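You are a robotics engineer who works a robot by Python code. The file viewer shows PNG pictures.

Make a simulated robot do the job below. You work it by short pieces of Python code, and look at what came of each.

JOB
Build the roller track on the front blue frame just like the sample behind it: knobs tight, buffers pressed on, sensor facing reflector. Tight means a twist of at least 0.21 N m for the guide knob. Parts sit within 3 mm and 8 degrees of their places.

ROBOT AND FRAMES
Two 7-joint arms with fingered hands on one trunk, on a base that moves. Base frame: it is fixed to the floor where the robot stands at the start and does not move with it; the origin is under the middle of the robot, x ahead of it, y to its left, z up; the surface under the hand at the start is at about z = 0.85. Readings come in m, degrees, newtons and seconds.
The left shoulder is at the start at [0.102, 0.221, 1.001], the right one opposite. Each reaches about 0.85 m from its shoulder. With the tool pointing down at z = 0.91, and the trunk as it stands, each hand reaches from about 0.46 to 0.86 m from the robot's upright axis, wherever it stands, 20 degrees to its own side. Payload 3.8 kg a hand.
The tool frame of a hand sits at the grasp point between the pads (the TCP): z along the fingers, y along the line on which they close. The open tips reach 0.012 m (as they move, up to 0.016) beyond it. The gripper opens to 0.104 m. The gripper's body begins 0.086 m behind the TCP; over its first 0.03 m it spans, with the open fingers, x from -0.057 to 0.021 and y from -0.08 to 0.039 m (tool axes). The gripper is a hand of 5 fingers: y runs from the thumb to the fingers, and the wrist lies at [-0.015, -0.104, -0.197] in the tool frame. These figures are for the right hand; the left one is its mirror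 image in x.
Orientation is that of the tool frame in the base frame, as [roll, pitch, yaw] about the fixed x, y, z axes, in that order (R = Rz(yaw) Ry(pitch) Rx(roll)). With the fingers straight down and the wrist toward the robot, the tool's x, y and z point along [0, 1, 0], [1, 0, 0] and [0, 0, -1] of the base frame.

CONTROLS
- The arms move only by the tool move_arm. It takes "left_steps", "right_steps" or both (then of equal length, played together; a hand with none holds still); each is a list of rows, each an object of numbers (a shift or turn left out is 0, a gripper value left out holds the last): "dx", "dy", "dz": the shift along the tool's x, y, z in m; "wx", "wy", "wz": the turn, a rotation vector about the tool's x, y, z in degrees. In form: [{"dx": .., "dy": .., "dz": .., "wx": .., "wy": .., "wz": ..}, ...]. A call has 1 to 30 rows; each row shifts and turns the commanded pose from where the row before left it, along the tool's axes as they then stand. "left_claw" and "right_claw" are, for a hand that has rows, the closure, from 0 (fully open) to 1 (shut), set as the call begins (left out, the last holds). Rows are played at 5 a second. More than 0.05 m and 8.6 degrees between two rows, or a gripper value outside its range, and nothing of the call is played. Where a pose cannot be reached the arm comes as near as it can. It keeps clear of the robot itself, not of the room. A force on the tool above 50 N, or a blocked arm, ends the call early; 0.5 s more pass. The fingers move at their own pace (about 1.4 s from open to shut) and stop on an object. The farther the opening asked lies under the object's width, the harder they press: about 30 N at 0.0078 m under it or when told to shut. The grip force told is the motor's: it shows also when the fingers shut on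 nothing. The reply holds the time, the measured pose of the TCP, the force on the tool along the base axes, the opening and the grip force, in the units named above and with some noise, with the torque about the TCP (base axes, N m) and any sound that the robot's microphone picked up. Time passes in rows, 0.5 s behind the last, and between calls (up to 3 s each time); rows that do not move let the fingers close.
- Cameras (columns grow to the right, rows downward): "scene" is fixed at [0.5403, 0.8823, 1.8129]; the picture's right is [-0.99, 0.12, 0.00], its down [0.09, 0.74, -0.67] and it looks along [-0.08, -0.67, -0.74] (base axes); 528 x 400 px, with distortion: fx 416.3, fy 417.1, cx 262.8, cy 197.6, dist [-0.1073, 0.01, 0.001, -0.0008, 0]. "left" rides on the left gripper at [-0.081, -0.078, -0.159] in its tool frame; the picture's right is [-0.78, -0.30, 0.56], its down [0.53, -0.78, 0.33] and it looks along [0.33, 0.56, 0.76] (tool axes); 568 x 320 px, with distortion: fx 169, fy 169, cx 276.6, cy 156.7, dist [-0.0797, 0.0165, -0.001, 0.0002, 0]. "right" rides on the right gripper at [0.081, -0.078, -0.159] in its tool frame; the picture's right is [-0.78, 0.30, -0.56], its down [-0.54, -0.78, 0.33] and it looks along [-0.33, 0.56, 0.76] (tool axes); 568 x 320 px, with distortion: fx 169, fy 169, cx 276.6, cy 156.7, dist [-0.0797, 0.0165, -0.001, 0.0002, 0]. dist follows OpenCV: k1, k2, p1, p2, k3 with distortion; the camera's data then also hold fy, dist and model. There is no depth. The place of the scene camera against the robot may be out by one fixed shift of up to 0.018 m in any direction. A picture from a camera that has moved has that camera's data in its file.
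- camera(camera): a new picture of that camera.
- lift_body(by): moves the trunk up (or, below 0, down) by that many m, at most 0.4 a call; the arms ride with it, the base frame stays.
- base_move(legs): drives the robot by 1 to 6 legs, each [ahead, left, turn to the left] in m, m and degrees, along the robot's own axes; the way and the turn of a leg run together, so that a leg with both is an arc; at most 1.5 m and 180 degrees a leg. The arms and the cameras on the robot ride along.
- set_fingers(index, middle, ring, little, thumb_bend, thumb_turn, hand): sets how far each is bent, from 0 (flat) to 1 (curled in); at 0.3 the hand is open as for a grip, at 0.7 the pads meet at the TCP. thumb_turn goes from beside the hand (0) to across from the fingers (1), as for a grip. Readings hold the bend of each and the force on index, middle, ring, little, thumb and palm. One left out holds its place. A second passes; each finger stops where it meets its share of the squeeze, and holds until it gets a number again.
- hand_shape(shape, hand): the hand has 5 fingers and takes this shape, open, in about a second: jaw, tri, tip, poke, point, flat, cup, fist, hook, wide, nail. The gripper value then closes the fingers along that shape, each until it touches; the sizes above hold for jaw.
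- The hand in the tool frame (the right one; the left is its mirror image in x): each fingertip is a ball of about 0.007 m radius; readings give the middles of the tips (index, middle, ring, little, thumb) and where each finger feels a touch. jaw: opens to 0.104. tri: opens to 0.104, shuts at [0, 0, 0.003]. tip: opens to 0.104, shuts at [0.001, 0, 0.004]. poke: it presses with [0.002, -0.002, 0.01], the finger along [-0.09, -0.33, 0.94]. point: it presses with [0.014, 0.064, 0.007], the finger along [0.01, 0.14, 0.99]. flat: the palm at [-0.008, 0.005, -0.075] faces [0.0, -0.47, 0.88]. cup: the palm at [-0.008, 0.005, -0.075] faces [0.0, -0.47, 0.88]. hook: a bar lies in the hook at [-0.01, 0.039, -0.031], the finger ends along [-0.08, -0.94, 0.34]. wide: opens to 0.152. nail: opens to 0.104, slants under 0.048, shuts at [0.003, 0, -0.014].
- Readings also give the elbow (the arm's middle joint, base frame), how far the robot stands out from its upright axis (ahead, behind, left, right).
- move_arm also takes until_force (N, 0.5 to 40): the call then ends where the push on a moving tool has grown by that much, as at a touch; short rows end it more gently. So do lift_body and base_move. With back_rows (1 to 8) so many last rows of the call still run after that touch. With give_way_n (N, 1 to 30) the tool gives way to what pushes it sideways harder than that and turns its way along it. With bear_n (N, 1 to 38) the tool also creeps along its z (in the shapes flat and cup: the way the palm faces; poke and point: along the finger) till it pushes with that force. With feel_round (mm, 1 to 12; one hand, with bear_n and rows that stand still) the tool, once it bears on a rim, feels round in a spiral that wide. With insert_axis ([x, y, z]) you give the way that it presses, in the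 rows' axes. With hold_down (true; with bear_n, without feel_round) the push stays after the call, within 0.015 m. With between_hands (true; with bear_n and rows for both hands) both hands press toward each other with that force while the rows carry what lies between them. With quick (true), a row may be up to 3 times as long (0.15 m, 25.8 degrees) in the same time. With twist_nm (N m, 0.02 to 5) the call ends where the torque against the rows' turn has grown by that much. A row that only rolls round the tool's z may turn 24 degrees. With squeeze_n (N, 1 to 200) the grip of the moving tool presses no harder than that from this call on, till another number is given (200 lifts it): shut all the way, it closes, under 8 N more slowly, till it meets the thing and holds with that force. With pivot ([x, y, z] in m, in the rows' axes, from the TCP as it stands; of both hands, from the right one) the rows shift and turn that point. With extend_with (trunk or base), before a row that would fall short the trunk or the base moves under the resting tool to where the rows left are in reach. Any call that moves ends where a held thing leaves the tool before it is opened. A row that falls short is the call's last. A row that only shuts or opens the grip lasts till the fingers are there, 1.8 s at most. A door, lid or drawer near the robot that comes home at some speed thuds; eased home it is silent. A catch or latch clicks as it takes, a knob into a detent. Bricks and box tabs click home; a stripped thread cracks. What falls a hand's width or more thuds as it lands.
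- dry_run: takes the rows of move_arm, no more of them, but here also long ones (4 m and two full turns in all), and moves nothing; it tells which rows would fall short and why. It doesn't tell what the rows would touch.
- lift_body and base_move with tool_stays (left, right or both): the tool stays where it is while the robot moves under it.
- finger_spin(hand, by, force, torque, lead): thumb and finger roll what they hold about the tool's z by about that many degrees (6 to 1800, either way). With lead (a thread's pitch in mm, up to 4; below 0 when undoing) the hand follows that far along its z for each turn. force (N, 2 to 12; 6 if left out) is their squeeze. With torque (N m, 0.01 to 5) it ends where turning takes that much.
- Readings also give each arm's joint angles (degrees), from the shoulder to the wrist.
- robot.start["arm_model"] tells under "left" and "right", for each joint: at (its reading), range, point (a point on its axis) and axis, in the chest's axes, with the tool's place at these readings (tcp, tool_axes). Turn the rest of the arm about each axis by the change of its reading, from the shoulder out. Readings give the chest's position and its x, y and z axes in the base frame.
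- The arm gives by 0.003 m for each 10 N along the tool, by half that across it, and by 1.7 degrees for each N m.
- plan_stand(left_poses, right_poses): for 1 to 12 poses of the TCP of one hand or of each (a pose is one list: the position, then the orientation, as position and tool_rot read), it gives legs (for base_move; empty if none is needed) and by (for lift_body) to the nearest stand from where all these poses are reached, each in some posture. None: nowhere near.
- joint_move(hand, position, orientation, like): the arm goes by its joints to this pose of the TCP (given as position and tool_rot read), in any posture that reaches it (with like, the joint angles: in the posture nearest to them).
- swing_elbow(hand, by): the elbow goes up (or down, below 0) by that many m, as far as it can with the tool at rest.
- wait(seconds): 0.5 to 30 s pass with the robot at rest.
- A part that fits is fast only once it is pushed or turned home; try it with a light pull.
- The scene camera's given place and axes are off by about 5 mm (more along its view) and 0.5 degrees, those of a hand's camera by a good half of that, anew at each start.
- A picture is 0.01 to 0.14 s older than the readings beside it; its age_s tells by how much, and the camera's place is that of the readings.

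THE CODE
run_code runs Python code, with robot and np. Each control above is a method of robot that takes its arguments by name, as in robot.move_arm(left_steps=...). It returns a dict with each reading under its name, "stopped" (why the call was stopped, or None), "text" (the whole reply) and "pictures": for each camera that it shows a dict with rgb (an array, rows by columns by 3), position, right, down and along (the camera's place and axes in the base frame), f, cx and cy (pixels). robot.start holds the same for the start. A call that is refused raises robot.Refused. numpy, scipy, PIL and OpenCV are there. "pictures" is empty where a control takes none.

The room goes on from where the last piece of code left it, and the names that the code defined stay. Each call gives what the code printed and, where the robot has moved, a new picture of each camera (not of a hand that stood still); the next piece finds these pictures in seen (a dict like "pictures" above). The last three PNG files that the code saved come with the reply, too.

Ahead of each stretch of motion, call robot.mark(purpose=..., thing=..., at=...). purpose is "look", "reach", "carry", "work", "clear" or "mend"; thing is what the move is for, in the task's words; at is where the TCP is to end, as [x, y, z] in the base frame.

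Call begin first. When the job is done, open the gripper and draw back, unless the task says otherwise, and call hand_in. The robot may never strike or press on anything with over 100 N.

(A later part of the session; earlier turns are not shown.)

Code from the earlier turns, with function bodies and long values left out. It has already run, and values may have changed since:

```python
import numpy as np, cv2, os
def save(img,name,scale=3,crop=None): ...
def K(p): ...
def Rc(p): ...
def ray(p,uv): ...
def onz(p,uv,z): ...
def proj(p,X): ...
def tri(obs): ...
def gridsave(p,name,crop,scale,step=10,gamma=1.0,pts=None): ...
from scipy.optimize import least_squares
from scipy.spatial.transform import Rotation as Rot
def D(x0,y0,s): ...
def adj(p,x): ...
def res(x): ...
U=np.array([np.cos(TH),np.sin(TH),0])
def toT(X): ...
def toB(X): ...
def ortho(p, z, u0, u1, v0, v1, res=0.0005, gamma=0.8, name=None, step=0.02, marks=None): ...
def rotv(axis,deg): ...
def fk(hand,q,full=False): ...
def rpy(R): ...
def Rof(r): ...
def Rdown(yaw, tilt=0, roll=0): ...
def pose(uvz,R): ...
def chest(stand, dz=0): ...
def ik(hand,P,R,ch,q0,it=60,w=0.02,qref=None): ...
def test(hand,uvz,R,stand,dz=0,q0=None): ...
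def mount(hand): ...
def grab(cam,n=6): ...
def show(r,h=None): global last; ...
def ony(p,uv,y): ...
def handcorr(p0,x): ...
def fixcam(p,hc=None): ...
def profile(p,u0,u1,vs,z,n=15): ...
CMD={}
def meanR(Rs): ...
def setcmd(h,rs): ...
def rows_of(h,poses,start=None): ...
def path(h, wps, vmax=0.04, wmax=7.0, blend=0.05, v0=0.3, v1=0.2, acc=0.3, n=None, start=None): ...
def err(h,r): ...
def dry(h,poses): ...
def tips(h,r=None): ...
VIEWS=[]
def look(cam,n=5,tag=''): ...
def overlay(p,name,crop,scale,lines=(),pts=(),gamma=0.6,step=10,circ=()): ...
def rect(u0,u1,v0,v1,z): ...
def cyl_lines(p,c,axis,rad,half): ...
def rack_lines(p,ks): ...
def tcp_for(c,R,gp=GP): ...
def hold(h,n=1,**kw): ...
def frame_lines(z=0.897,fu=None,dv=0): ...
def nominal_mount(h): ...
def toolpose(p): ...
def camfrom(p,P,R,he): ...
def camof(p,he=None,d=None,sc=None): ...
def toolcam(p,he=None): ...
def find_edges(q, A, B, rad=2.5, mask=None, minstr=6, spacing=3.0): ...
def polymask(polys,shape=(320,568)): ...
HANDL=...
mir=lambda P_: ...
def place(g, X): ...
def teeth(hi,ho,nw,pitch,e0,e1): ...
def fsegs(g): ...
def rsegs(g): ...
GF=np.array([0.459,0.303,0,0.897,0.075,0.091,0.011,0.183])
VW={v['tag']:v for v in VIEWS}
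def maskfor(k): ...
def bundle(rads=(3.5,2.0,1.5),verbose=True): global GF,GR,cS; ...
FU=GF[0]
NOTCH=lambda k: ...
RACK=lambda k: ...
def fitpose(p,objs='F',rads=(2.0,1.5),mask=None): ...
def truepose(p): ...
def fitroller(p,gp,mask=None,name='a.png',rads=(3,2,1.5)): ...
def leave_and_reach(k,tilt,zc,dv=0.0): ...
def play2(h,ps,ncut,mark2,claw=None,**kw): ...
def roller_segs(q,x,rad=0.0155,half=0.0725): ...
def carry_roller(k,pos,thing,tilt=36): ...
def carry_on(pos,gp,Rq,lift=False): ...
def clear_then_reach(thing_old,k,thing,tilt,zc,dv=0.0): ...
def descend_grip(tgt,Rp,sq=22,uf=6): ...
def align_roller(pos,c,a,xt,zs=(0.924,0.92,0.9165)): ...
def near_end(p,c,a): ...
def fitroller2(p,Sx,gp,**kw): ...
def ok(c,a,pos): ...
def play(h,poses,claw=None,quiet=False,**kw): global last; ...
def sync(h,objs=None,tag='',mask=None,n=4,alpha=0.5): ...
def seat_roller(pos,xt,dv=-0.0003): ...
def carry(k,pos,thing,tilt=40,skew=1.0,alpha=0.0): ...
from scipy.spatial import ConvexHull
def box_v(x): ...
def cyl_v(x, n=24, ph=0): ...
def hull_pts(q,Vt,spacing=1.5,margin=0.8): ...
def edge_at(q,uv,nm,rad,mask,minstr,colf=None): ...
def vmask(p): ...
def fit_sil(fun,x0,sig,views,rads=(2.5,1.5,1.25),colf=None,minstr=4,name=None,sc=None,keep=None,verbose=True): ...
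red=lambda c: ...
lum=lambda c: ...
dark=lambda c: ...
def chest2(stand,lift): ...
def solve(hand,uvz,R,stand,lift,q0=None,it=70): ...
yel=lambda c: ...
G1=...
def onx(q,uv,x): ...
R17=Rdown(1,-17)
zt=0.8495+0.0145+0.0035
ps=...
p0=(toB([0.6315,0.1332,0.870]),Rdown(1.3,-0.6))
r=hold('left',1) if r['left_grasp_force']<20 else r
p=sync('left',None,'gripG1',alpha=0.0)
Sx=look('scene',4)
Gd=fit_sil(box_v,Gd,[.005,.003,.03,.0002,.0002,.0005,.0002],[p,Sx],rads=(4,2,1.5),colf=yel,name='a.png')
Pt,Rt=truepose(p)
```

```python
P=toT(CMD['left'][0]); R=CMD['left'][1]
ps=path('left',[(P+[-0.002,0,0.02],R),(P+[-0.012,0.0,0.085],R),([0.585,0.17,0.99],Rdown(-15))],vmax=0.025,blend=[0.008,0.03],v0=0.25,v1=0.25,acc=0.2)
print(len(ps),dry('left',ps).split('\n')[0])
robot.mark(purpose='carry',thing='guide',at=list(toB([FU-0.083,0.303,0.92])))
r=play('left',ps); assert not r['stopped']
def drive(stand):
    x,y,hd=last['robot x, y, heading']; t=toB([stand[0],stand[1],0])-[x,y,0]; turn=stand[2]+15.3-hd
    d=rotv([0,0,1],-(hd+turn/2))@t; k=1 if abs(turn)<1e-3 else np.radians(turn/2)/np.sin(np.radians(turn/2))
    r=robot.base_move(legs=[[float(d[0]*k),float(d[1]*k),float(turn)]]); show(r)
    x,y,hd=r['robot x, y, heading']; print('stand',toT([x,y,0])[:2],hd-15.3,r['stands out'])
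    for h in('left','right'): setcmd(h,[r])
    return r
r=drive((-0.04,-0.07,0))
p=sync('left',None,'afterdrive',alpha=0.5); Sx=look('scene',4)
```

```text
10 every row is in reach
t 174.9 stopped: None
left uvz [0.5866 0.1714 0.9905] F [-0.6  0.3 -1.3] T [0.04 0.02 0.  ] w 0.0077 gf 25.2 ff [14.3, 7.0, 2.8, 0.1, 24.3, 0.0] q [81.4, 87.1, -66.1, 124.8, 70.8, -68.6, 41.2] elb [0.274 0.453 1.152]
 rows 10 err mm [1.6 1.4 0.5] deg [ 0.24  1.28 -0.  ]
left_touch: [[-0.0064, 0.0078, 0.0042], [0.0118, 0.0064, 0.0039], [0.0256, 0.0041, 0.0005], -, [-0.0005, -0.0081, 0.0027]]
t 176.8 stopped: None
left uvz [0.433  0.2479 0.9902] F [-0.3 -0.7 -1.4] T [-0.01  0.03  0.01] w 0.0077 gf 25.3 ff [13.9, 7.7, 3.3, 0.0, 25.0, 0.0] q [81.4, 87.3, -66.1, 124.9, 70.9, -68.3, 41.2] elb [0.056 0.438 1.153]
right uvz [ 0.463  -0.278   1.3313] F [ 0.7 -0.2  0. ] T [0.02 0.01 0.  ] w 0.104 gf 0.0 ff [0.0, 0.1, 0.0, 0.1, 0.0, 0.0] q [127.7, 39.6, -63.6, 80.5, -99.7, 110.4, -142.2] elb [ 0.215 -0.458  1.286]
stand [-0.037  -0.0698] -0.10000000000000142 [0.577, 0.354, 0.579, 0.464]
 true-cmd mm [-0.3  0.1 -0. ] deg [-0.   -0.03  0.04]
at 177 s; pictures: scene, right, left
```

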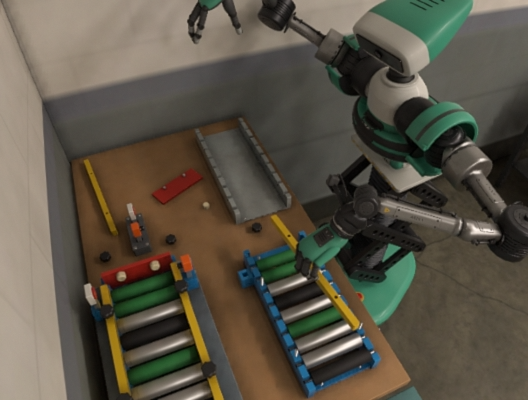

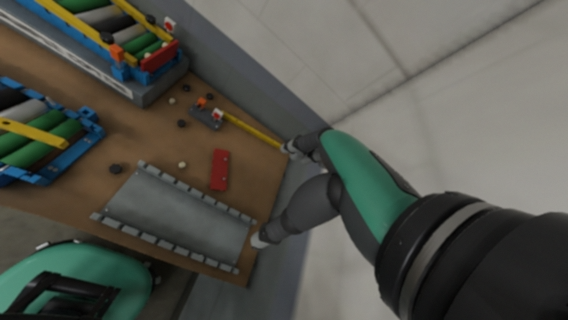

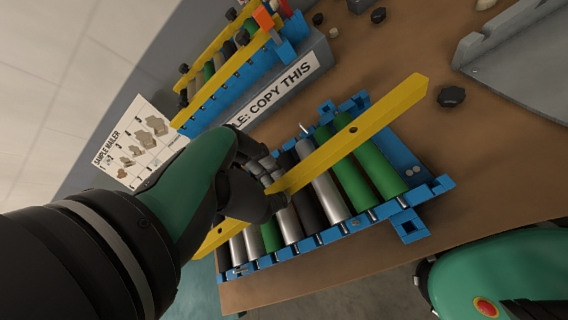

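```python
pr=look('right',5,'R_afterdrive'); VW.update({v['tag']:v for v in VIEWS if v['tag']})
overlay(camof(p),'a.png',(160,0,320,140),8,gamma=0.55)
def hullmask(q,Vt,grow=3,shape=(320,568)):
    uv=proj(q,toB(Vt)); m=polymask([uv[ConvexHull(uv).vertices]],shape); return cv2.dilate(m,np.ones((2*grow+1,2*grow+1),np.uint8))
GDIM=np.array([0.354,0.0148,0.0224])   # along tool x, y, z
def part_R(x): return Rot.from_rotvec(x[3:6]).as_matrix()
def held_box(P,R,x,dim):
    c=np.array([[a,b,z] for a in(-.5,.5) for b in(-.5,.5) for z in(-.5,.5)])*dim
    return toT(P+(c@part_R(x).T+x[:3])@R.T)
def handmask_scene(q,h,P,R):
    s=1 if h=='left' else -1
    pts=np.array([[a*s,b,c] for a in(-0.02,0.055) for b,c in((0.02,0.012),(0.055,-0.03),(0.04,-0.1),(-0.03,0.012),(-0.075,-0.09),(-0.14,-0.2),(-0.05,-0.22))])
    return hullmask(q,toT(P+pts@R.T),1,(400,528))
def fit_guide(h,p,Sx,x0,sig=(.002,.002,.002,.03,.03,.05),rads=(4,2,1.25),extra=(),name='b.png'):
    q=camof(p); P,R=truepose(p)
    hm=polymask([HANDL if h=='left' else mir(HANDL)]); p['mask']=hm|hullmask(q,held_box(P,R,x0,GDIM),4); fitpose(p,'F'); P,R=truepose(p)
    p['mask']=hm; Sx['mask']=handmask_scene(camof(Sx),h,P,R)
    x=fit_sil(lambda x:held_box(P,R,x,GDIM),x0,sig,[p,Sx,*extra],rads=rads,colf=yel,minstr=6)
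    Rw=R@part_R(x); c=toT(P+R@x[:3]); ax=toT(Rw[:,0]); dn=toT(Rw[:,2])
    if ax[1]<0: ax=-ax
    print('guide centre',c,'yaw %.2f pitch(left end up) %.2f roll(top away) %.2f'%(np.degrees(-ax[0]),np.degrees(ax[2]),np.degrees(-dn[0])),'d',(toT(p['d'][:3])*1000).round(1))
    hb=[c+s*0.1*ax+dn*GDIM[2]/2 for s in(-1,1)]; ht=[c+s*0.1*ax-dn*GDIM[2]/2 for s in(-1,1)]
    print(' hole bottoms',hb)
    Vt=held_box(P,R,x,GDIM); E=[Vt[[0,1,3,2,0]],Vt[[4,5,7,6,4]]]+[Vt[[i,i+4]] for i in range(4)]
    q=camof(p); crop=(180,50,460,290) if h=='left' else (100,50,380,290)
    A,B=fsegs(GF); fl=[toT(np.array([a,b])) for a,b in zip(A,B) if min((a-q['position'])@q['along'],(b-q['position'])@q['along'])>0.05]
    overlay(q,name,crop,5,lines=E+fl,pts=ht+[[u,v,0.931] for u in(FU-0.083,FU+0.083) for v in(0.2029,0.4029)])
    return x,hb
xg,hb=fit_guide('left',p,Sx,np.array([0.0003,0,0.0097,0,0,-0.115]))
print(xg[:3],np.degrees(xg[3:]))
```

```text
[ 0.0018 -0.0005  0.0079  0.0314  0.0151 -0.1132] [(248, 0.1), (96, 0.18)]
guide centre [0.4324 0.2493 0.9818] yaw 6.66 pitch(left end up) 0.80 roll(top away) 2.84 d [ 0.4 -0.5 -0.5]
 hole bottoms [array([0.4435, 0.1501, 0.9692]), array([0.4202, 0.3487, 0.972 ])]
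[ 0.0018 -0.0005  0.0079] [ 1.7976  0.8653 -6.4855]
at 177 s; pictures: a.png, b.png
```

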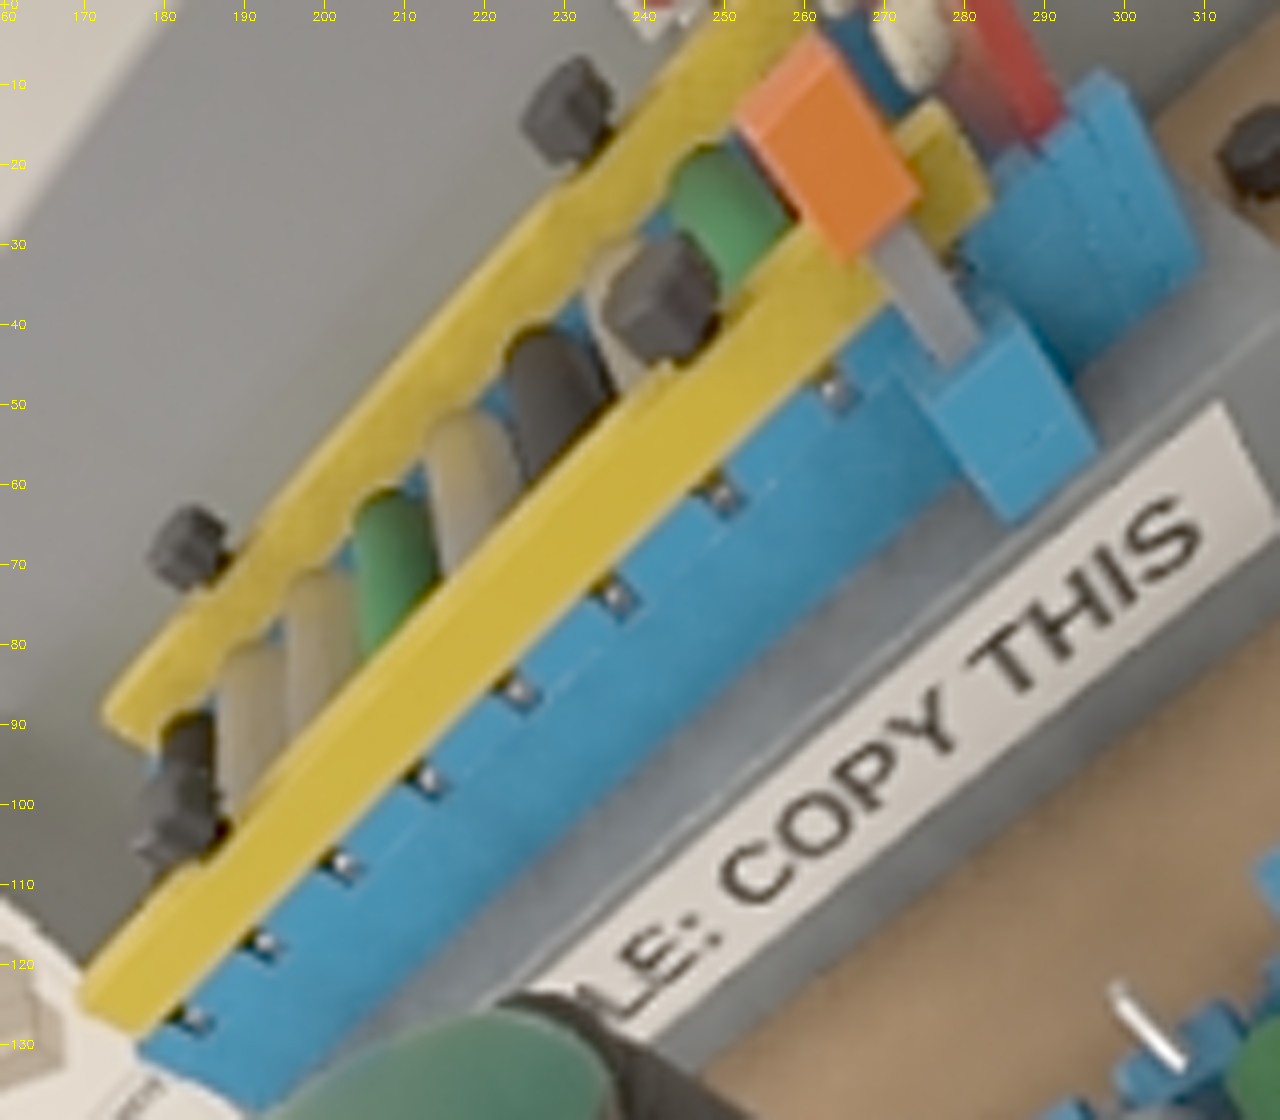

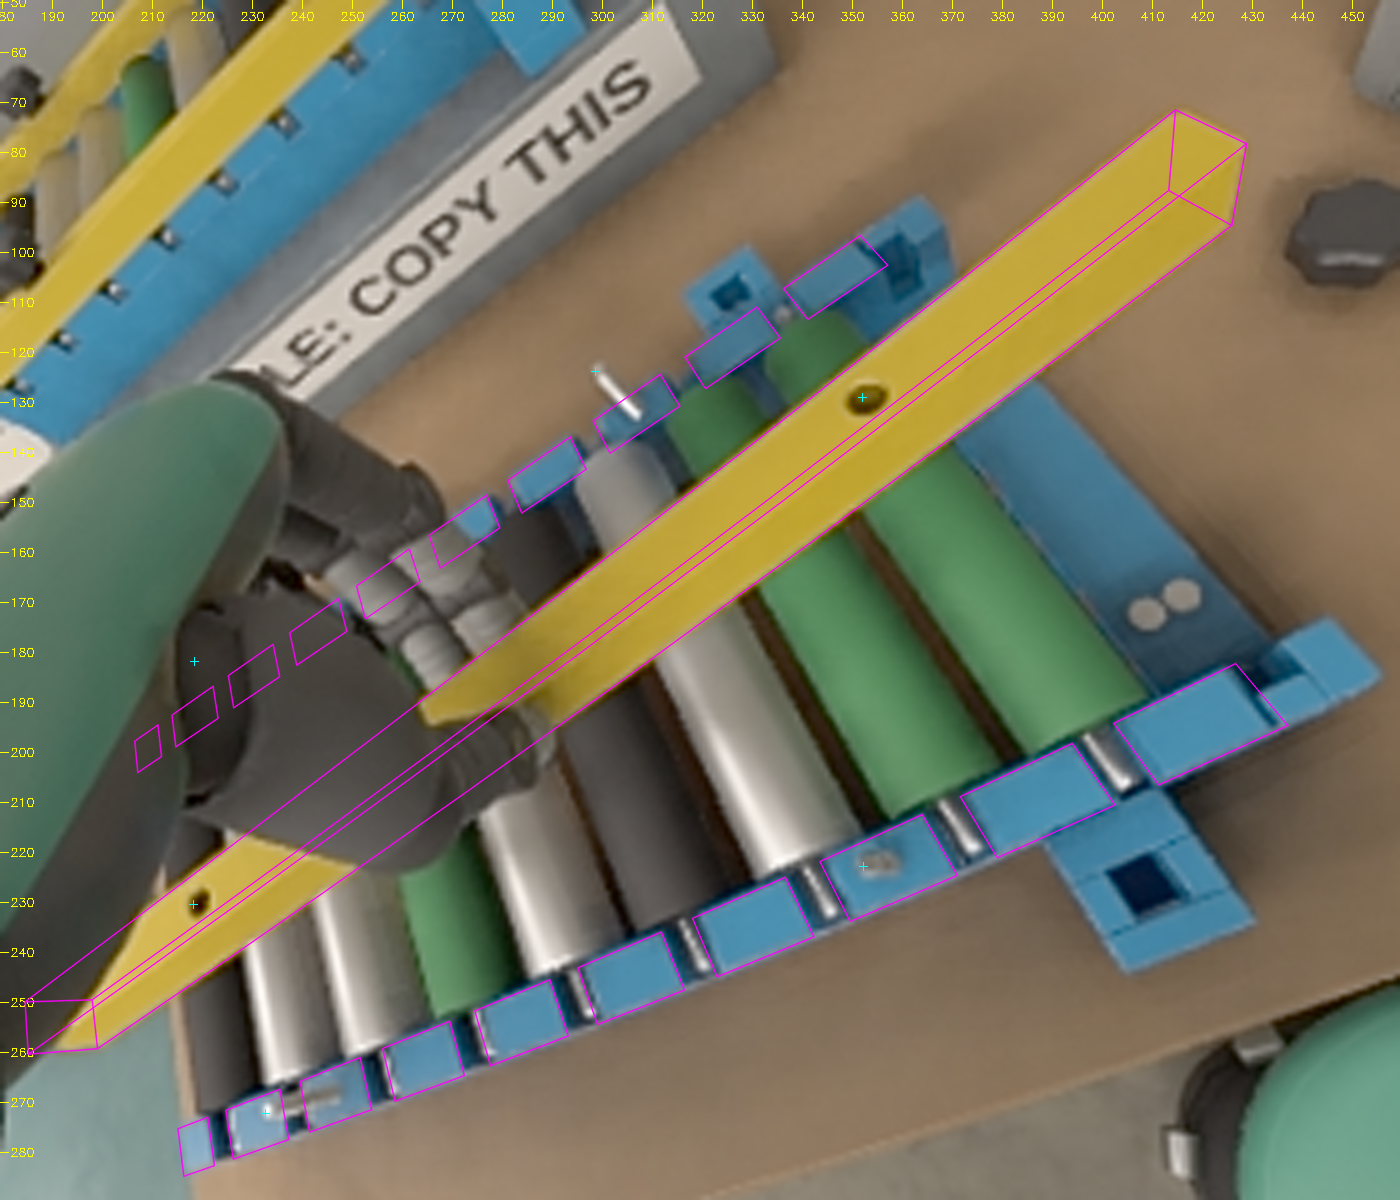

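```python
def blob(q,uv,rad,chan=lambda c:-(c[...,0]+c[...,1]),frac=0.45):
    uv=np.array(uv,float)
    for it in range(3):
        g=np.arange(-rad,rad+.01,.25); X,Y=np.meshgrid(g,g); I=chan(cv2.remap(q['f32'],(X+uv[0]).astype(np.float32),(Y+uv[1]).astype(np.float32),cv2.INTER_CUBIC))
        rr=np.hypot(X,Y); bg=np.median(I[(rr>rad*.8)&(rr<=rad)]); pk=I[rr<rad*.7].max(); w=np.clip((I-bg)/(frac*(pk-bg))-0.4,0,1)*(rr<rad*.85)
        if w.sum()<=0 or pk-bg<20: return None
        uv=uv+[(w*X).sum()/w.sum(),(w*Y).sum()/w.sum()]
    return uv
def fit_sil(fun,x0,sig,views,rads=(2.5,1.5,1.25),colf=None,minstr=4,name=None,keep=None,verbose=True,points=None,_old=fit_sil):
    x=_old(fun,x0,sig,views,rads=rads,colf=colf,minstr=minstr,name=name,keep=keep,verbose=verbose and points is None)
    if points is None: return x
    x0=np.array(x0,float); Q=[(camof(p),vmask(p)) for p in views]; E=[];PO=[]
    for q,m in Q:
        Vt=fun(x); hp=hull_pts(q,Vt); i,j,t=hp[:,0].astype(int),hp[:,1].astype(int),hp[:,2:]
        X=Vt[i]+t*(Vt[j]-Vt[i]); uv=proj(q,toB(X)); tg=proj(q,toB(X+1e-3*(Vt[j]-Vt[i])))-uv; tg/=np.linalg.norm(tg,axis=1,keepdims=True); nm=np.c_[tg[:,1],-tg[:,0]]
        if ((uv-uv.mean(0))*nm).sum()<0: nm=-nm
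        o=edge_at(q,uv,nm,1.25,m,minstr,colf); g=~np.isnan(o); E.append((q,i[g],j[g],t[g],uv[g]+o[g,None]*nm[g],nm[g]))
        for k,X in enumerate(points(x)):
            u=proj(q,toB(X))[0]; d=(toB(X)-q['position'])@q['along']
            if not(8<u[0]<q['f32'].shape[1]-8 and 8<u[1]<q['f32'].shape[0]-8) or (m is not None and m[int(u[1]),int(u[0])]): continue
            b=blob(q,u,max(2.6,0.0058*q['f']/d))
            if b is not None and np.linalg.norm(b-u)<2.5: PO.append((q,k,b))
    def f(z):
        x,grow=z[:-len(E)],z[-len(E):]; Vt=fun(x); Pn=points(x)
        d=[((proj(q,toB(Vt[i]+t*(Vt[j]-Vt[i])))-e)*nm).sum(1)+gr for (q,i,j,t,e,nm),gr in zip(E,grow)]
        return np.r_[np.arcsinh(np.concatenate(d)/0.3)*.3,(x-x0)/sig,grow/0.15,np.concatenate([(proj(q,toB(Pn[k]))[0]-b)/0.2 for q,k,b in PO]+[np.zeros(1)])]
    z=least_squares(f,np.r_[x,np.zeros(len(E))],x_scale=1e-3).x; x=z[:-len(E)]
    if verbose: print(' fit',x,'grow',z[-len(E):],[(q['cam'],k,(proj(q,toB(points(x)[k]))[0]-b).round(1)) for q,k,b in PO])
    return x
def fit_guide(h,p,Sx,x0,sig=(.002,.002,.002,.03,.03,.05),rads=(3,2,1.25),extra=(),name='b.png'):
    q=camof(p); P,R=truepose(p)
    hm=polymask([HANDL if h=='left' else mir(HANDL)]); p['mask']=hm|hullmask(q,held_box(P,R,x0,GDIM),4); fitpose(p,'F'); P,R=truepose(p)
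    p['mask']=hm; Sx['mask']=handmask_scene(camof(Sx),h,P,R)
    holes=lambda x:toT(P+(np.array([[s*0.1,0,-GDIM[2]/2] for s in(-1,1)])@part_R(x).T+x[:3])@R.T)
    x=fit_sil(lambda x:held_box(P,R,x,GDIM),x0,sig,[p,Sx,*extra],rads=rads,colf=yel,minstr=6,points=holes)
    Rw=R@part_R(x); c=toT(P+R@x[:3]); ax=toT(Rw[:,0]); dn=toT(Rw[:,2])
    if ax[1]<0: ax=-ax
    print('guide centre',c,'yaw %.2f pitch(left end up) %.2f roll(top away) %.2f'%(np.degrees(-ax[0]),np.degrees(ax[2]),np.degrees(-dn[0])),'d',(toT(p['d'][:3])*1000).round(1))
    hb=np.array([c+s*0.1*ax+dn*GDIM[2]/2 for s in(-1,1)]); ht=holes(x)
    su=FU-0.083 if c[0]<FU else FU+0.083
    print(' hole bottoms minus stud tops, mm',((hb-[[su-0.0001,0.2029,0.931],[su+0.0001,0.4029,0.931]])*1000).round(1).tolist())
    Vt=held_box(P,R,x,GDIM); E=[Vt[[0,1,3,2,0]],Vt[[4,5,7,6,4]]]+[Vt[[i,i+4]] for i in range(4)]
    q=camof(p); crop=(180,50,460,290) if h=='left' else (100,50,380,290)
    A,B=fsegs(GF); fl=[toT(np.array([a,b])) for a,b in zip(A,B) if min((a-q['position'])@q['along'],(b-q['position'])@q['along'])>0.05]
    overlay(q,name,crop,5,lines=E[:2],pts=list(ht)+[[u,v,0.931] for u in(FU-0.083,FU+0.083) for v in(0.2029,0.4029)])
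    return x,hb
xg,hb=fit_guide('left',p,Sx,xg)
def guide_pose(x,su,zbot,pitch=0.0,dyaw=0.0,dv=0.0):
    Rw=rotv(U,pitch)@Rdown(-0.07+dyaw); Rn=Rw@part_R(x).T
    return toB([su,0.3029+dv,zbot+GDIM[2]/2])-Rn@x[:3],Rn
Pn,Rn=guide_pose(xg,FU-0.083,0.938)
ps=path('left',[(toT(Pn)+[0,0,0.025],Rn),(toT(Pn),Rn)],vmax=0.02,wmax=4,blend=0.015,v0=0.3,v1=0.15,acc=0.15)
print(len(ps),dry('left',ps+[guide_pose(xg,FU-0.083,0.899)]).split('\n')[0])
```

```text
fit [ 0.0012 -0.0001  0.0089 -0.0078  0.0171 -0.1136] grow [0.2186 0.0603] [('left', 0, array([-0.2, -0.4])), ('left', 1, array([-0.2,  0.1])), ('scene', 0, array([0.1, 0.1])), ('scene', 1, array([-0.1,  0.1]))]
guide centre [0.4327 0.2487 0.9807] yaw 6.70 pitch(left end up) 0.79 roll(top away) 0.60 d [ 0.4 -0.5 -0.5]
 hole bottoms minus stud tops, mm [[70.7, -53.3, 37.1], [47.1, -54.7, 39.9]]
10 every row is in reach
at 177 s; pictures: scene, b.png
```

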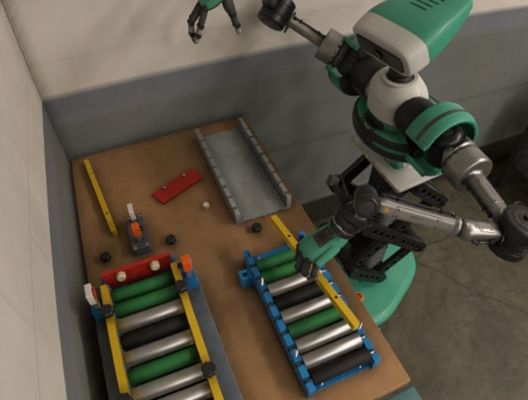

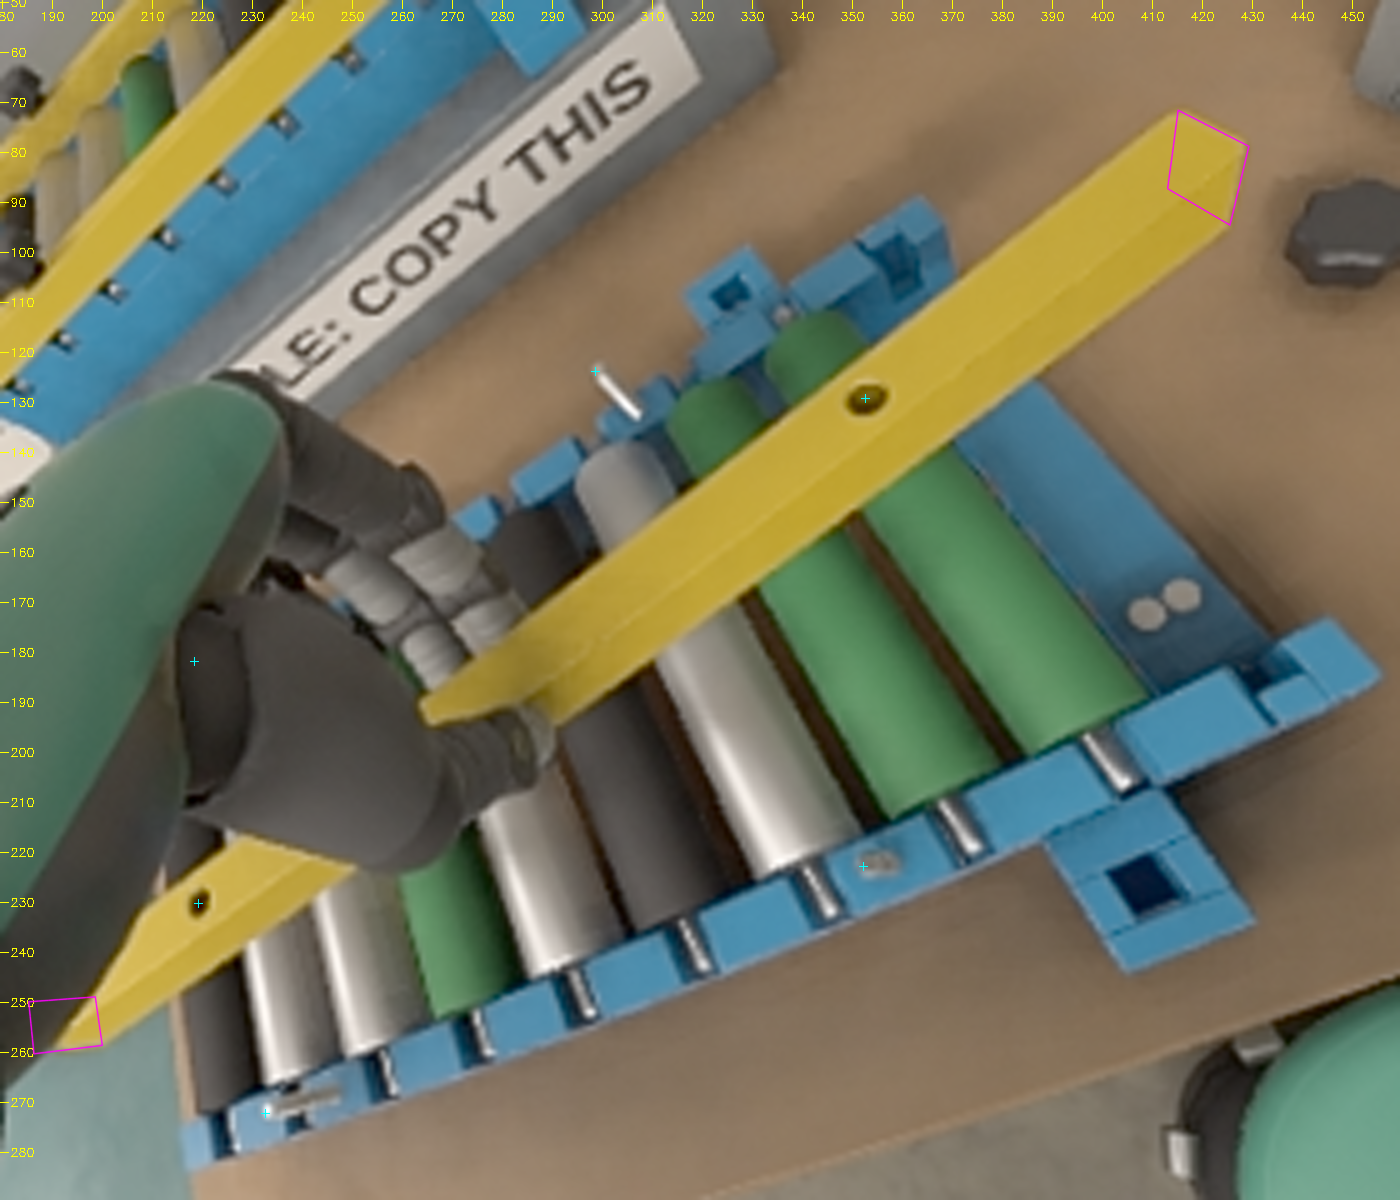

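```python
import inspect
print(len(ps)); 
for P,R in ps: print(np.round(toT(P),4))
print(CMD['left'])
```

```text
10
[0.4286 0.2518 0.9897]
[0.4222 0.2576 0.9889]
[0.4138 0.2653 0.9879]
[0.4032 0.275  0.9867]
[0.3905 0.2866 0.9852]
[0.38   0.2961 0.9831]
[0.3743 0.3014 0.9753]
[0.3738 0.3018 0.9668]
[0.3738 0.3018 0.961 ]
[0.3738 0.3018 0.9582]
(array([0.352 , 0.3534, 0.9902]), array([[-0.2676,  0.9634, -0.0152],
       [ 0.9635,  0.2675, -0.0097],
       [-0.0053, -0.0172, -0.9998]]))
at 177 s; pictures: none, as the robot has not moved
```

```python
robot.mark(purpose='carry',thing='guide rail 1',at=[float(a) for a in guide_pose(xg,FU-0.083,0.8992)[0]])
r=play('left',ps)
p=sync('left',None,'g1hover')
Sx=look('scene')
xg2=fit_guide('left',p,Sx,xg)
print(xg2)
```

```text
t 179.1 stopped: None
left uvz [0.3739 0.3017 0.9574] F [ 0.1  0.4 -0.5] T [-0.01  0.    0.02] w 0.0077 gf 24.6 ff [13.8, 7.9, 3.3, 0.1, 25.2, 0.1] q [77.5, 106.7, -71.5, 129.6, 81.8, -50.9, 22.3] elb [-0.038  0.437  1.177]
 rows 10 err mm [ 0.1 -0.1 -0.8] deg [-0.05  0.42 -0.03]
left_touch: [[-0.0075, 0.0084, 0.0039], [0.011, 0.0058, 0.0052], [0.0271, 0.0054, -0.0002], -, [0.0002, -0.0081, 0.0025]]
 true-cmd mm [ 0.8  0.4 -0.8] deg [-0.12  0.32 -0.05]
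 fit [ 0.0014 -0.      0.0091 -0.0087  0.0185 -0.1108] grow [0.2905 0.0201] [('left', 0, array([-0.1, -0.4])), ('left', 1, array([-0.2, -0.1])), ('scene', 0, array([0.2, 0.1])), ('scene', 1, array([0.1, 0.1]))]
guide centre [0.3738 0.303  0.9481] yaw -0.22 pitch(left end up) -0.09 roll(top away) 0.25 d [-0.8 -0.4 -0.1]
 hole bottoms minus stud tops, mm [[-0.3, 0.1, 6.1], [0.3, 0.1, 5.8]]
(array([ 0.0014, -0.    ,  0.0091, -0.0087,  0.0185, -0.1108]), array([[0.3734, 0.203 , 0.9371],
       [0.3741, 0.403 , 0.9368]]))
at 179 s; pictures: scene, left, b.png
```

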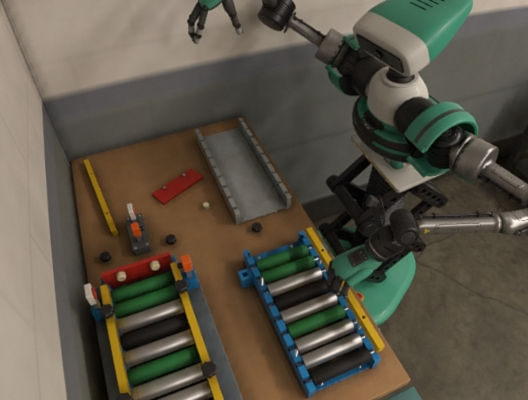

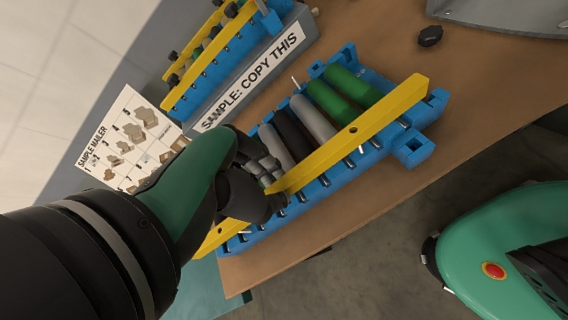

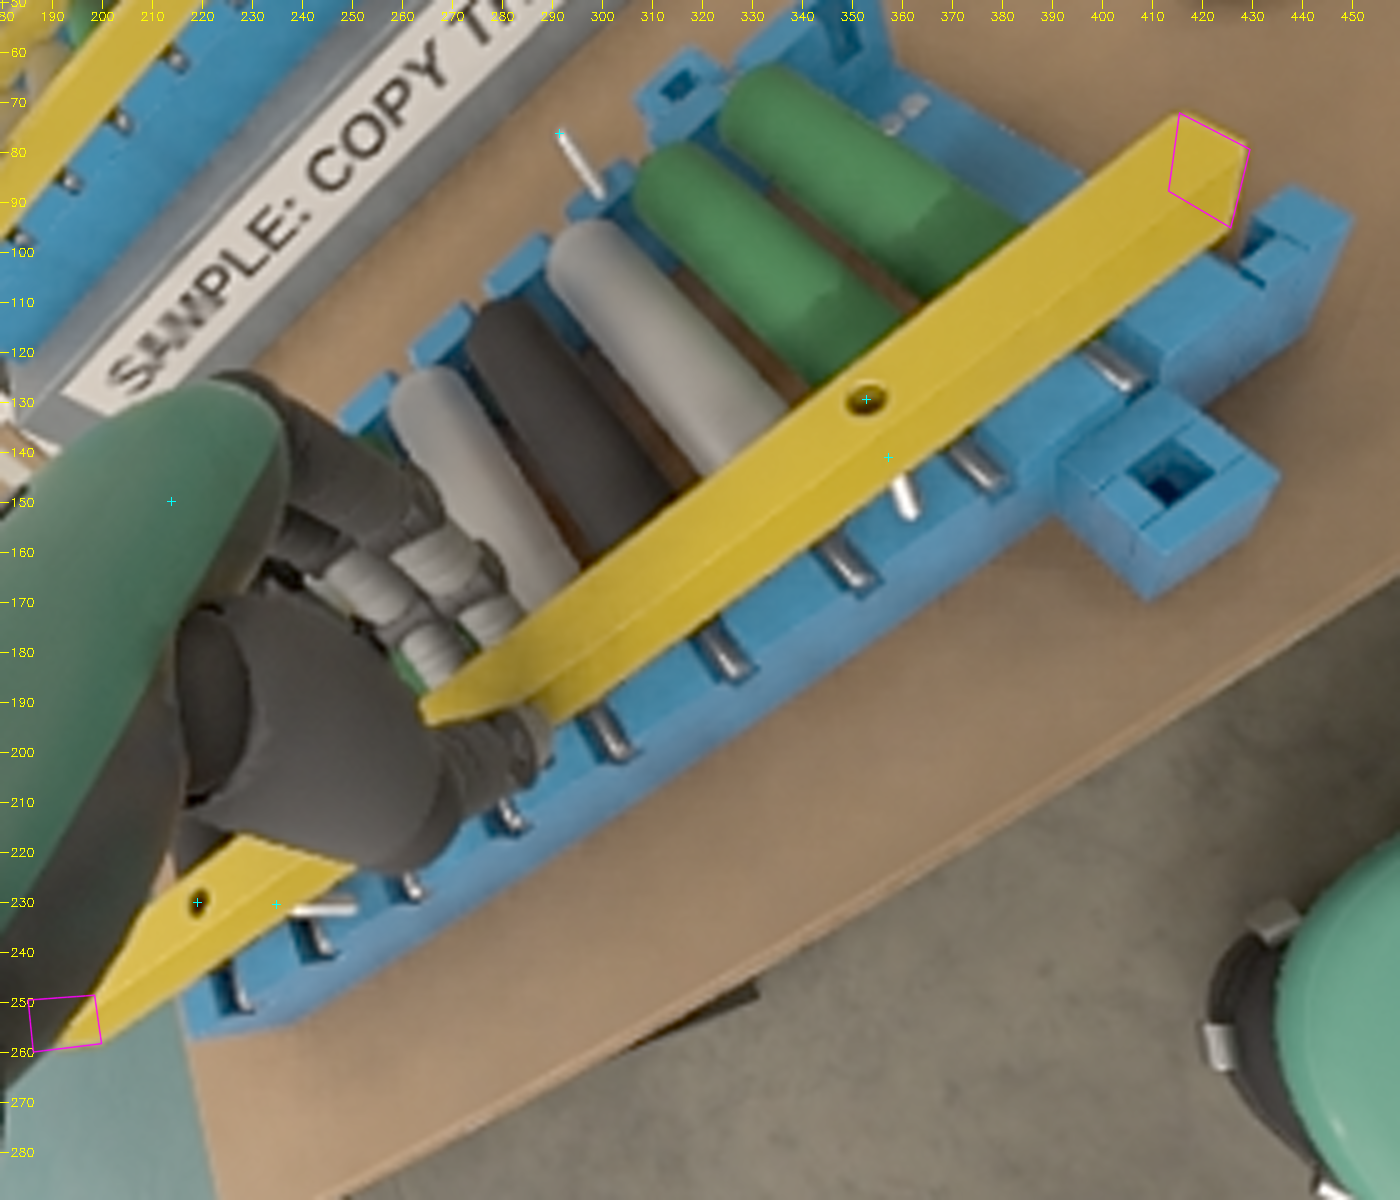

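```python
xg=xg2[0]
P0,R0=CMD['left']
t0=toT(P0)
ps=[(toB(t0+np.array([0,0,-d])),R0) for d in [0.004,0.008,0.012,0.017,0.022,0.027,0.032,0.036,0.0385]]
r=play('left',ps,until_force=6)
print(r['text'][:600])
```

```text
t 181.2 stopped: None
left uvz [0.3734 0.3021 0.9191] F [-0.6 -0.9 -0.6] T [-0.04  0.01  0.02] w 0.0077 gf 25.4 ff [13.9, 7.8, 3.4, 0.0, 25.0, 0.0] q [74.0, 106.1, -75.4, 129.3, 76.1, -44.9, 24.7] elb [-0.03   0.439  1.179]
 rows 9 err mm [-0.8  0.1 -0.2] deg [-0.    0.16 -0.01]
left_touch: [[-0.007, 0.0079, 0.0044], [0.0106, 0.0061, 0.0034], [0.0267, 0.0048, 0.0001], -, [0.0006, -0.0079, 0.0027]]
clock: 181.2
left_position: [0.2805, 0.3899, 0.9191]
left_tool_rot: [-179.3, 1.1, 98.7]
left_force: [-0.4, -1.0, -0.6]
left_ft_torque: [-0.04, 0.0, 0.02]
left_grip_width: 0.0077
left_grasp_force: 25.4
left_shape: jaw
left_bend: [0.66, 0.67, 0.69, 0.7, 0.65, 1.0]
left_finger forces: [13.9, 7.8, 3.4, 0.0, 25.0, 0.0]
left_fingertips: [[-0.0057, 0.0124, 0.0035], [0.0109, 0.0108, 0.004], [0.0277, 0.0091, 0.0002], [0.0427, 0.0075, -0.0122], [-0.0011, -0.013, 0.0032]]
left_touch: [[-0.007, 0.0079, 0.0044], [0.0106, 0.0061, 0.0034], [0.0267, 0.0048, 0.0001], -, [0.0006, -0.0079, 0.0027]]
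left_joint an
at 181 s; pictures: scene, left
```

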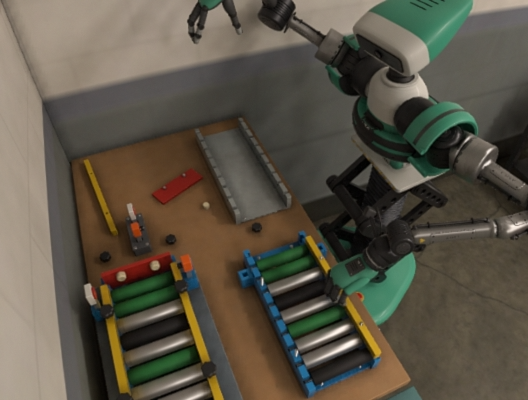

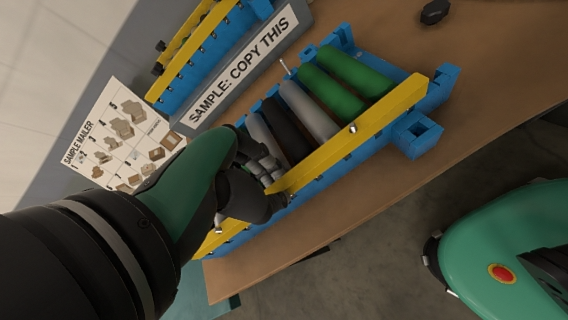

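```python
p=sync('left',None,'g1down',n=8,alpha=0.0)
q=camof(p) if 'rgb' not in p or True else p
print(type(q), list(q.keys()))
overlay(q,'a.png',(410,0,460,35),24,gamma=0.45,step=5)
overlay(q,'b.png',(325,105,385,150),20,gamma=0.8,step=5)
overlay(q,'c.png',(135,30,185,90),20,gamma=0.5,step=5)
```

```text
true-cmd mm [-0.6  0.6  0.3] deg [ 0.02  0.14 -0.04]
<class 'dict'> ['position', 'right', 'down', 'along', 'f', 'cx', 'cy', 'fy', 'dist', 'model', 'age_s', 'rgb', 'f32', 'cam', 'sd', 'tag', 'cmd', 'read']
at 181 s; pictures: a.png, b.png, c.png
```

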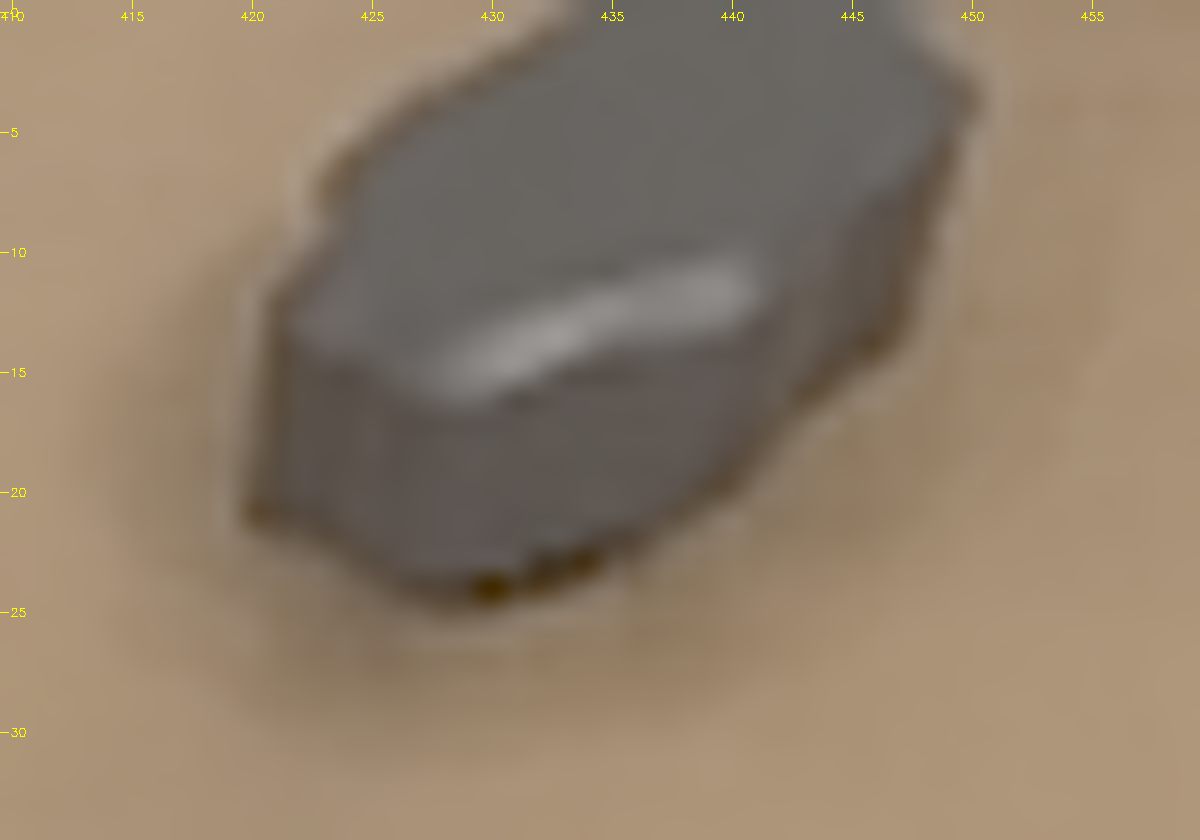

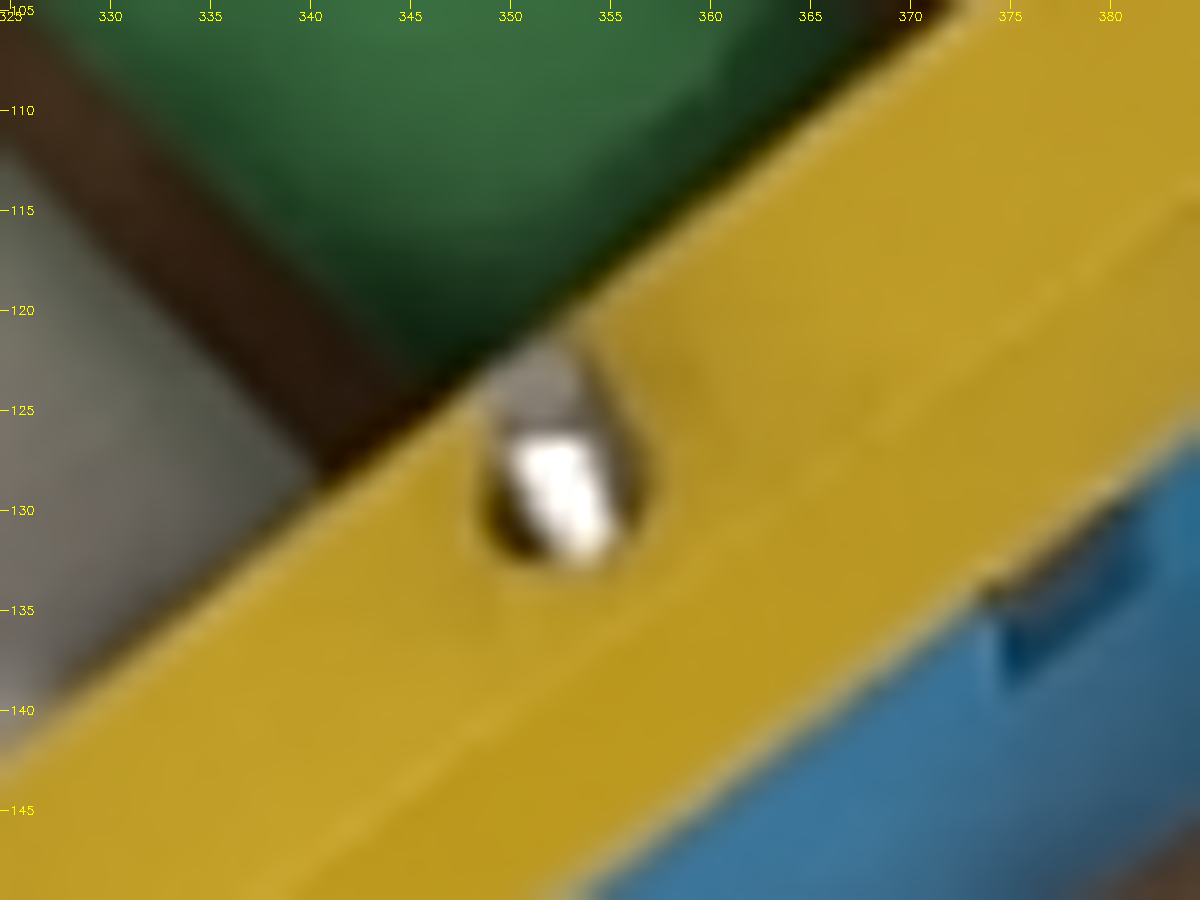

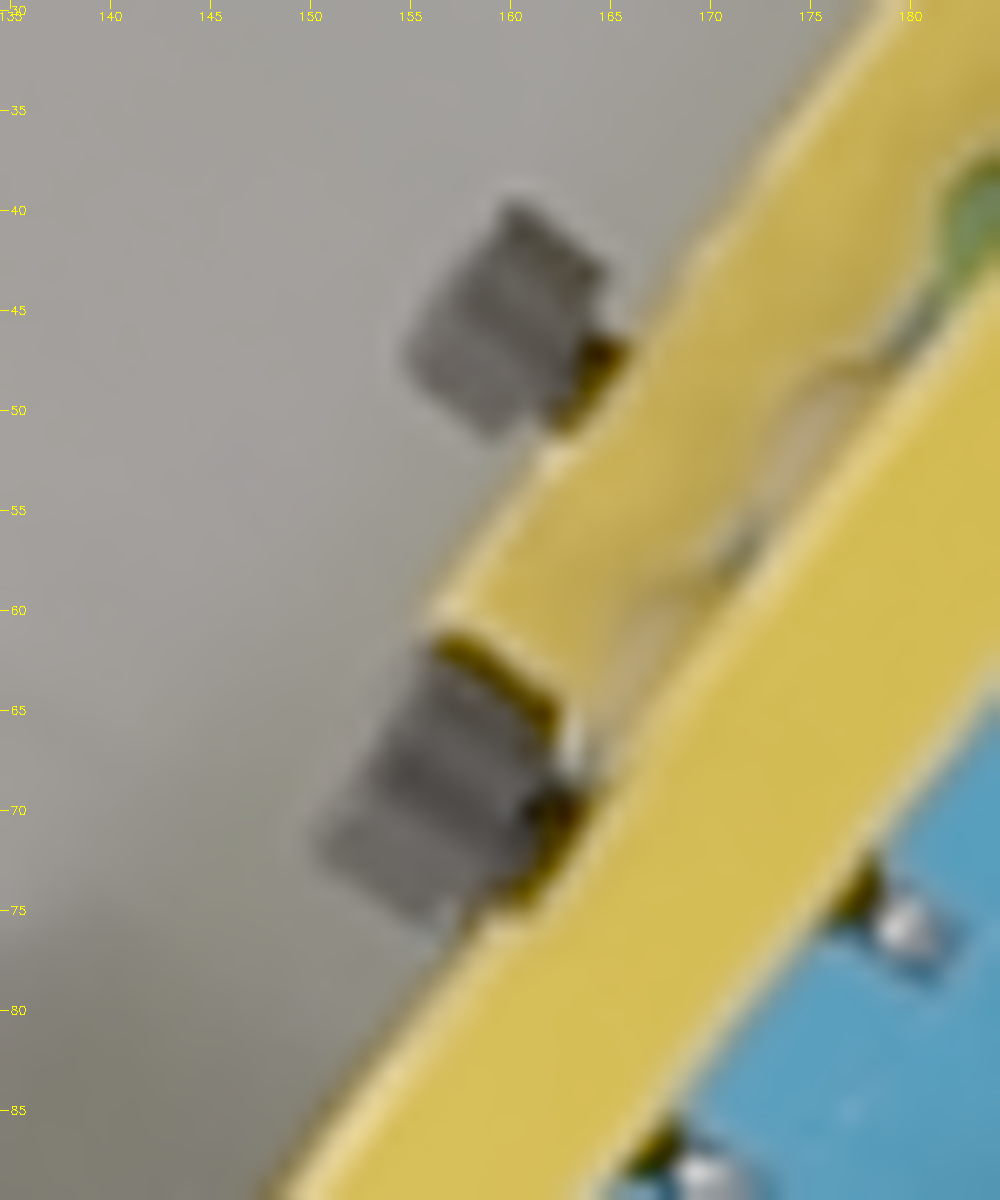

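```python
st=(-0.037,-0.070,0.0)
q0=np.array(last['left_joint angles']) if 'left_joint angles' in last else None
print([k for k in last.keys()])
for name,uvz in [('A',(0.4723,-0.0014,0.864)),('N1',(0.3737,0.2029,0.945)),('N2',(0.3737,0.4029,0.945)),('B',(0.7174,-0.0553,0.864)),('F1',(0.5397,0.2029,0.945))]:
    for yaw in [-40,-20,0,20]:
        print(name,yaw,solve('left',uvz,Rdown(yaw),st,0.13,q0))
```

```text
['stopped', 'text', 'clock', 'left_position', 'left_tool_rot', 'left_force', 'left_ft_torque', 'left_grip_width', 'left_grasp_force', 'left_shape', 'left_bend', 'left_finger forces', 'left_fingertips', 'left_touch', 'left_joint angles', 'left_elbow', 'right_position', 'right_tool_rot', 'right_force', 'right_ft_torque', 'right_grip_width', 'right_grasp_force', 'right_shape', 'right_bend', 'right_finger forces', 'right_fingertips', 'right_joint angles', 'right_elbow', "left joints allow a turn about the tool's z of", 'trunk travel left (down, up)', 'robot x, y, heading', 'stands out', 'chest position', 'chest axes', 'pictures']
A -40 (array([ 70.,  47., -73., 110.,  57., -58.,  23.]), 34.5, array([0.21, 0.34, 1.06]))
A -20 (array([ 70.,  44., -75., 113.,  43., -68.,  50.]), 30.9, array([0.22, 0.34, 1.05]))
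A 0 (array([ 73.,  40., -79., 113.,  36., -81.,  73.]), 30.9, array([0.24, 0.32, 1.06]))
A 20 (array([ 78.,  33., -84., 109.,  36., -94.,  94.]), 21.5, array([0.26, 0.29, 1.07]))
N1 -40 (array([ 72.,  95., -67., 130.,  94., -50.,  -7.]), 14.4, array([0.02, 0.44, 1.16]))
N1 -20 (array([ 71.,  96., -66., 136.,  74., -52.,  27.]), 7.7, array([0.01, 0.44, 1.16]))
N1 0 (array([ 71.,  92., -65., 141.,  59., -64.,  56.]), 3.2, array([0.03, 0.44, 1.16]))
N1 20 (array([ 73.,  85., -67., 142.,  51., -83.,  79.]), 2.1, array([0.07, 0.44, 1.14]))
N2 -40 (array([ 85., 103., -81., 101., 120., -60., -50.]), 42.9, array([-0.02,  0.44,  1.16]))
N2 -20 (array([ 80., 108., -78., 110., 107., -49., -23.]), 33.7, array([-0.05,  0.44,  1.18]))
N2 0 (array([ 72., 111., -72., 118.,  88., -44.,  11.]), 25.9, array([-0.06,  0.43,  1.19]))
N2 20 (array([ 70., 110., -69., 124.,  69., -51.,  46.]), 20.3, array([-0.05,  0.43,  1.2 ]))
B -40 (array([ 87., -10., -67.,   3.,  85., -49., -36.]), -39.1, array([0.29, 0.07, 1.11]))
B -20 (array([ 87., -11., -75.,   7.,  73., -45.,  -3.]), -19.1, array([0.29, 0.07, 1.11]))
B 0 (array([ 86.,  -7., -79.,  21.,  53., -51.,  36.]), -17.8, array([0.29, 0.09, 1.1 ]))
B 20 (array([ 86., -12., -78.,  17.,  40., -60.,  59.]), -28.4, array([0.29, 0.06, 1.1 ]))
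F1 -40 (array([ 75.,  62., -62.,  91.,  89., -62., -16.]), 52.5, array([0.16, 0.4 , 1.1 ]))
F1 -20 (array([ 76.,  65., -65., 100.,  73., -61.,  14.]), 44.5, array([0.16, 0.4 , 1.11]))
F1 0 (array([ 78.,  63., -67., 104.,  58., -68.,  42.]), 39.9, array([0.16, 0.4 , 1.11]))
F1 20 (array([ 81.,  59., -72., 105.,  50., -80.,  65.]), 35.3, array([0.18, 0.39, 1.11]))
at 181 s; pictures: none, as the robot has not moved
```

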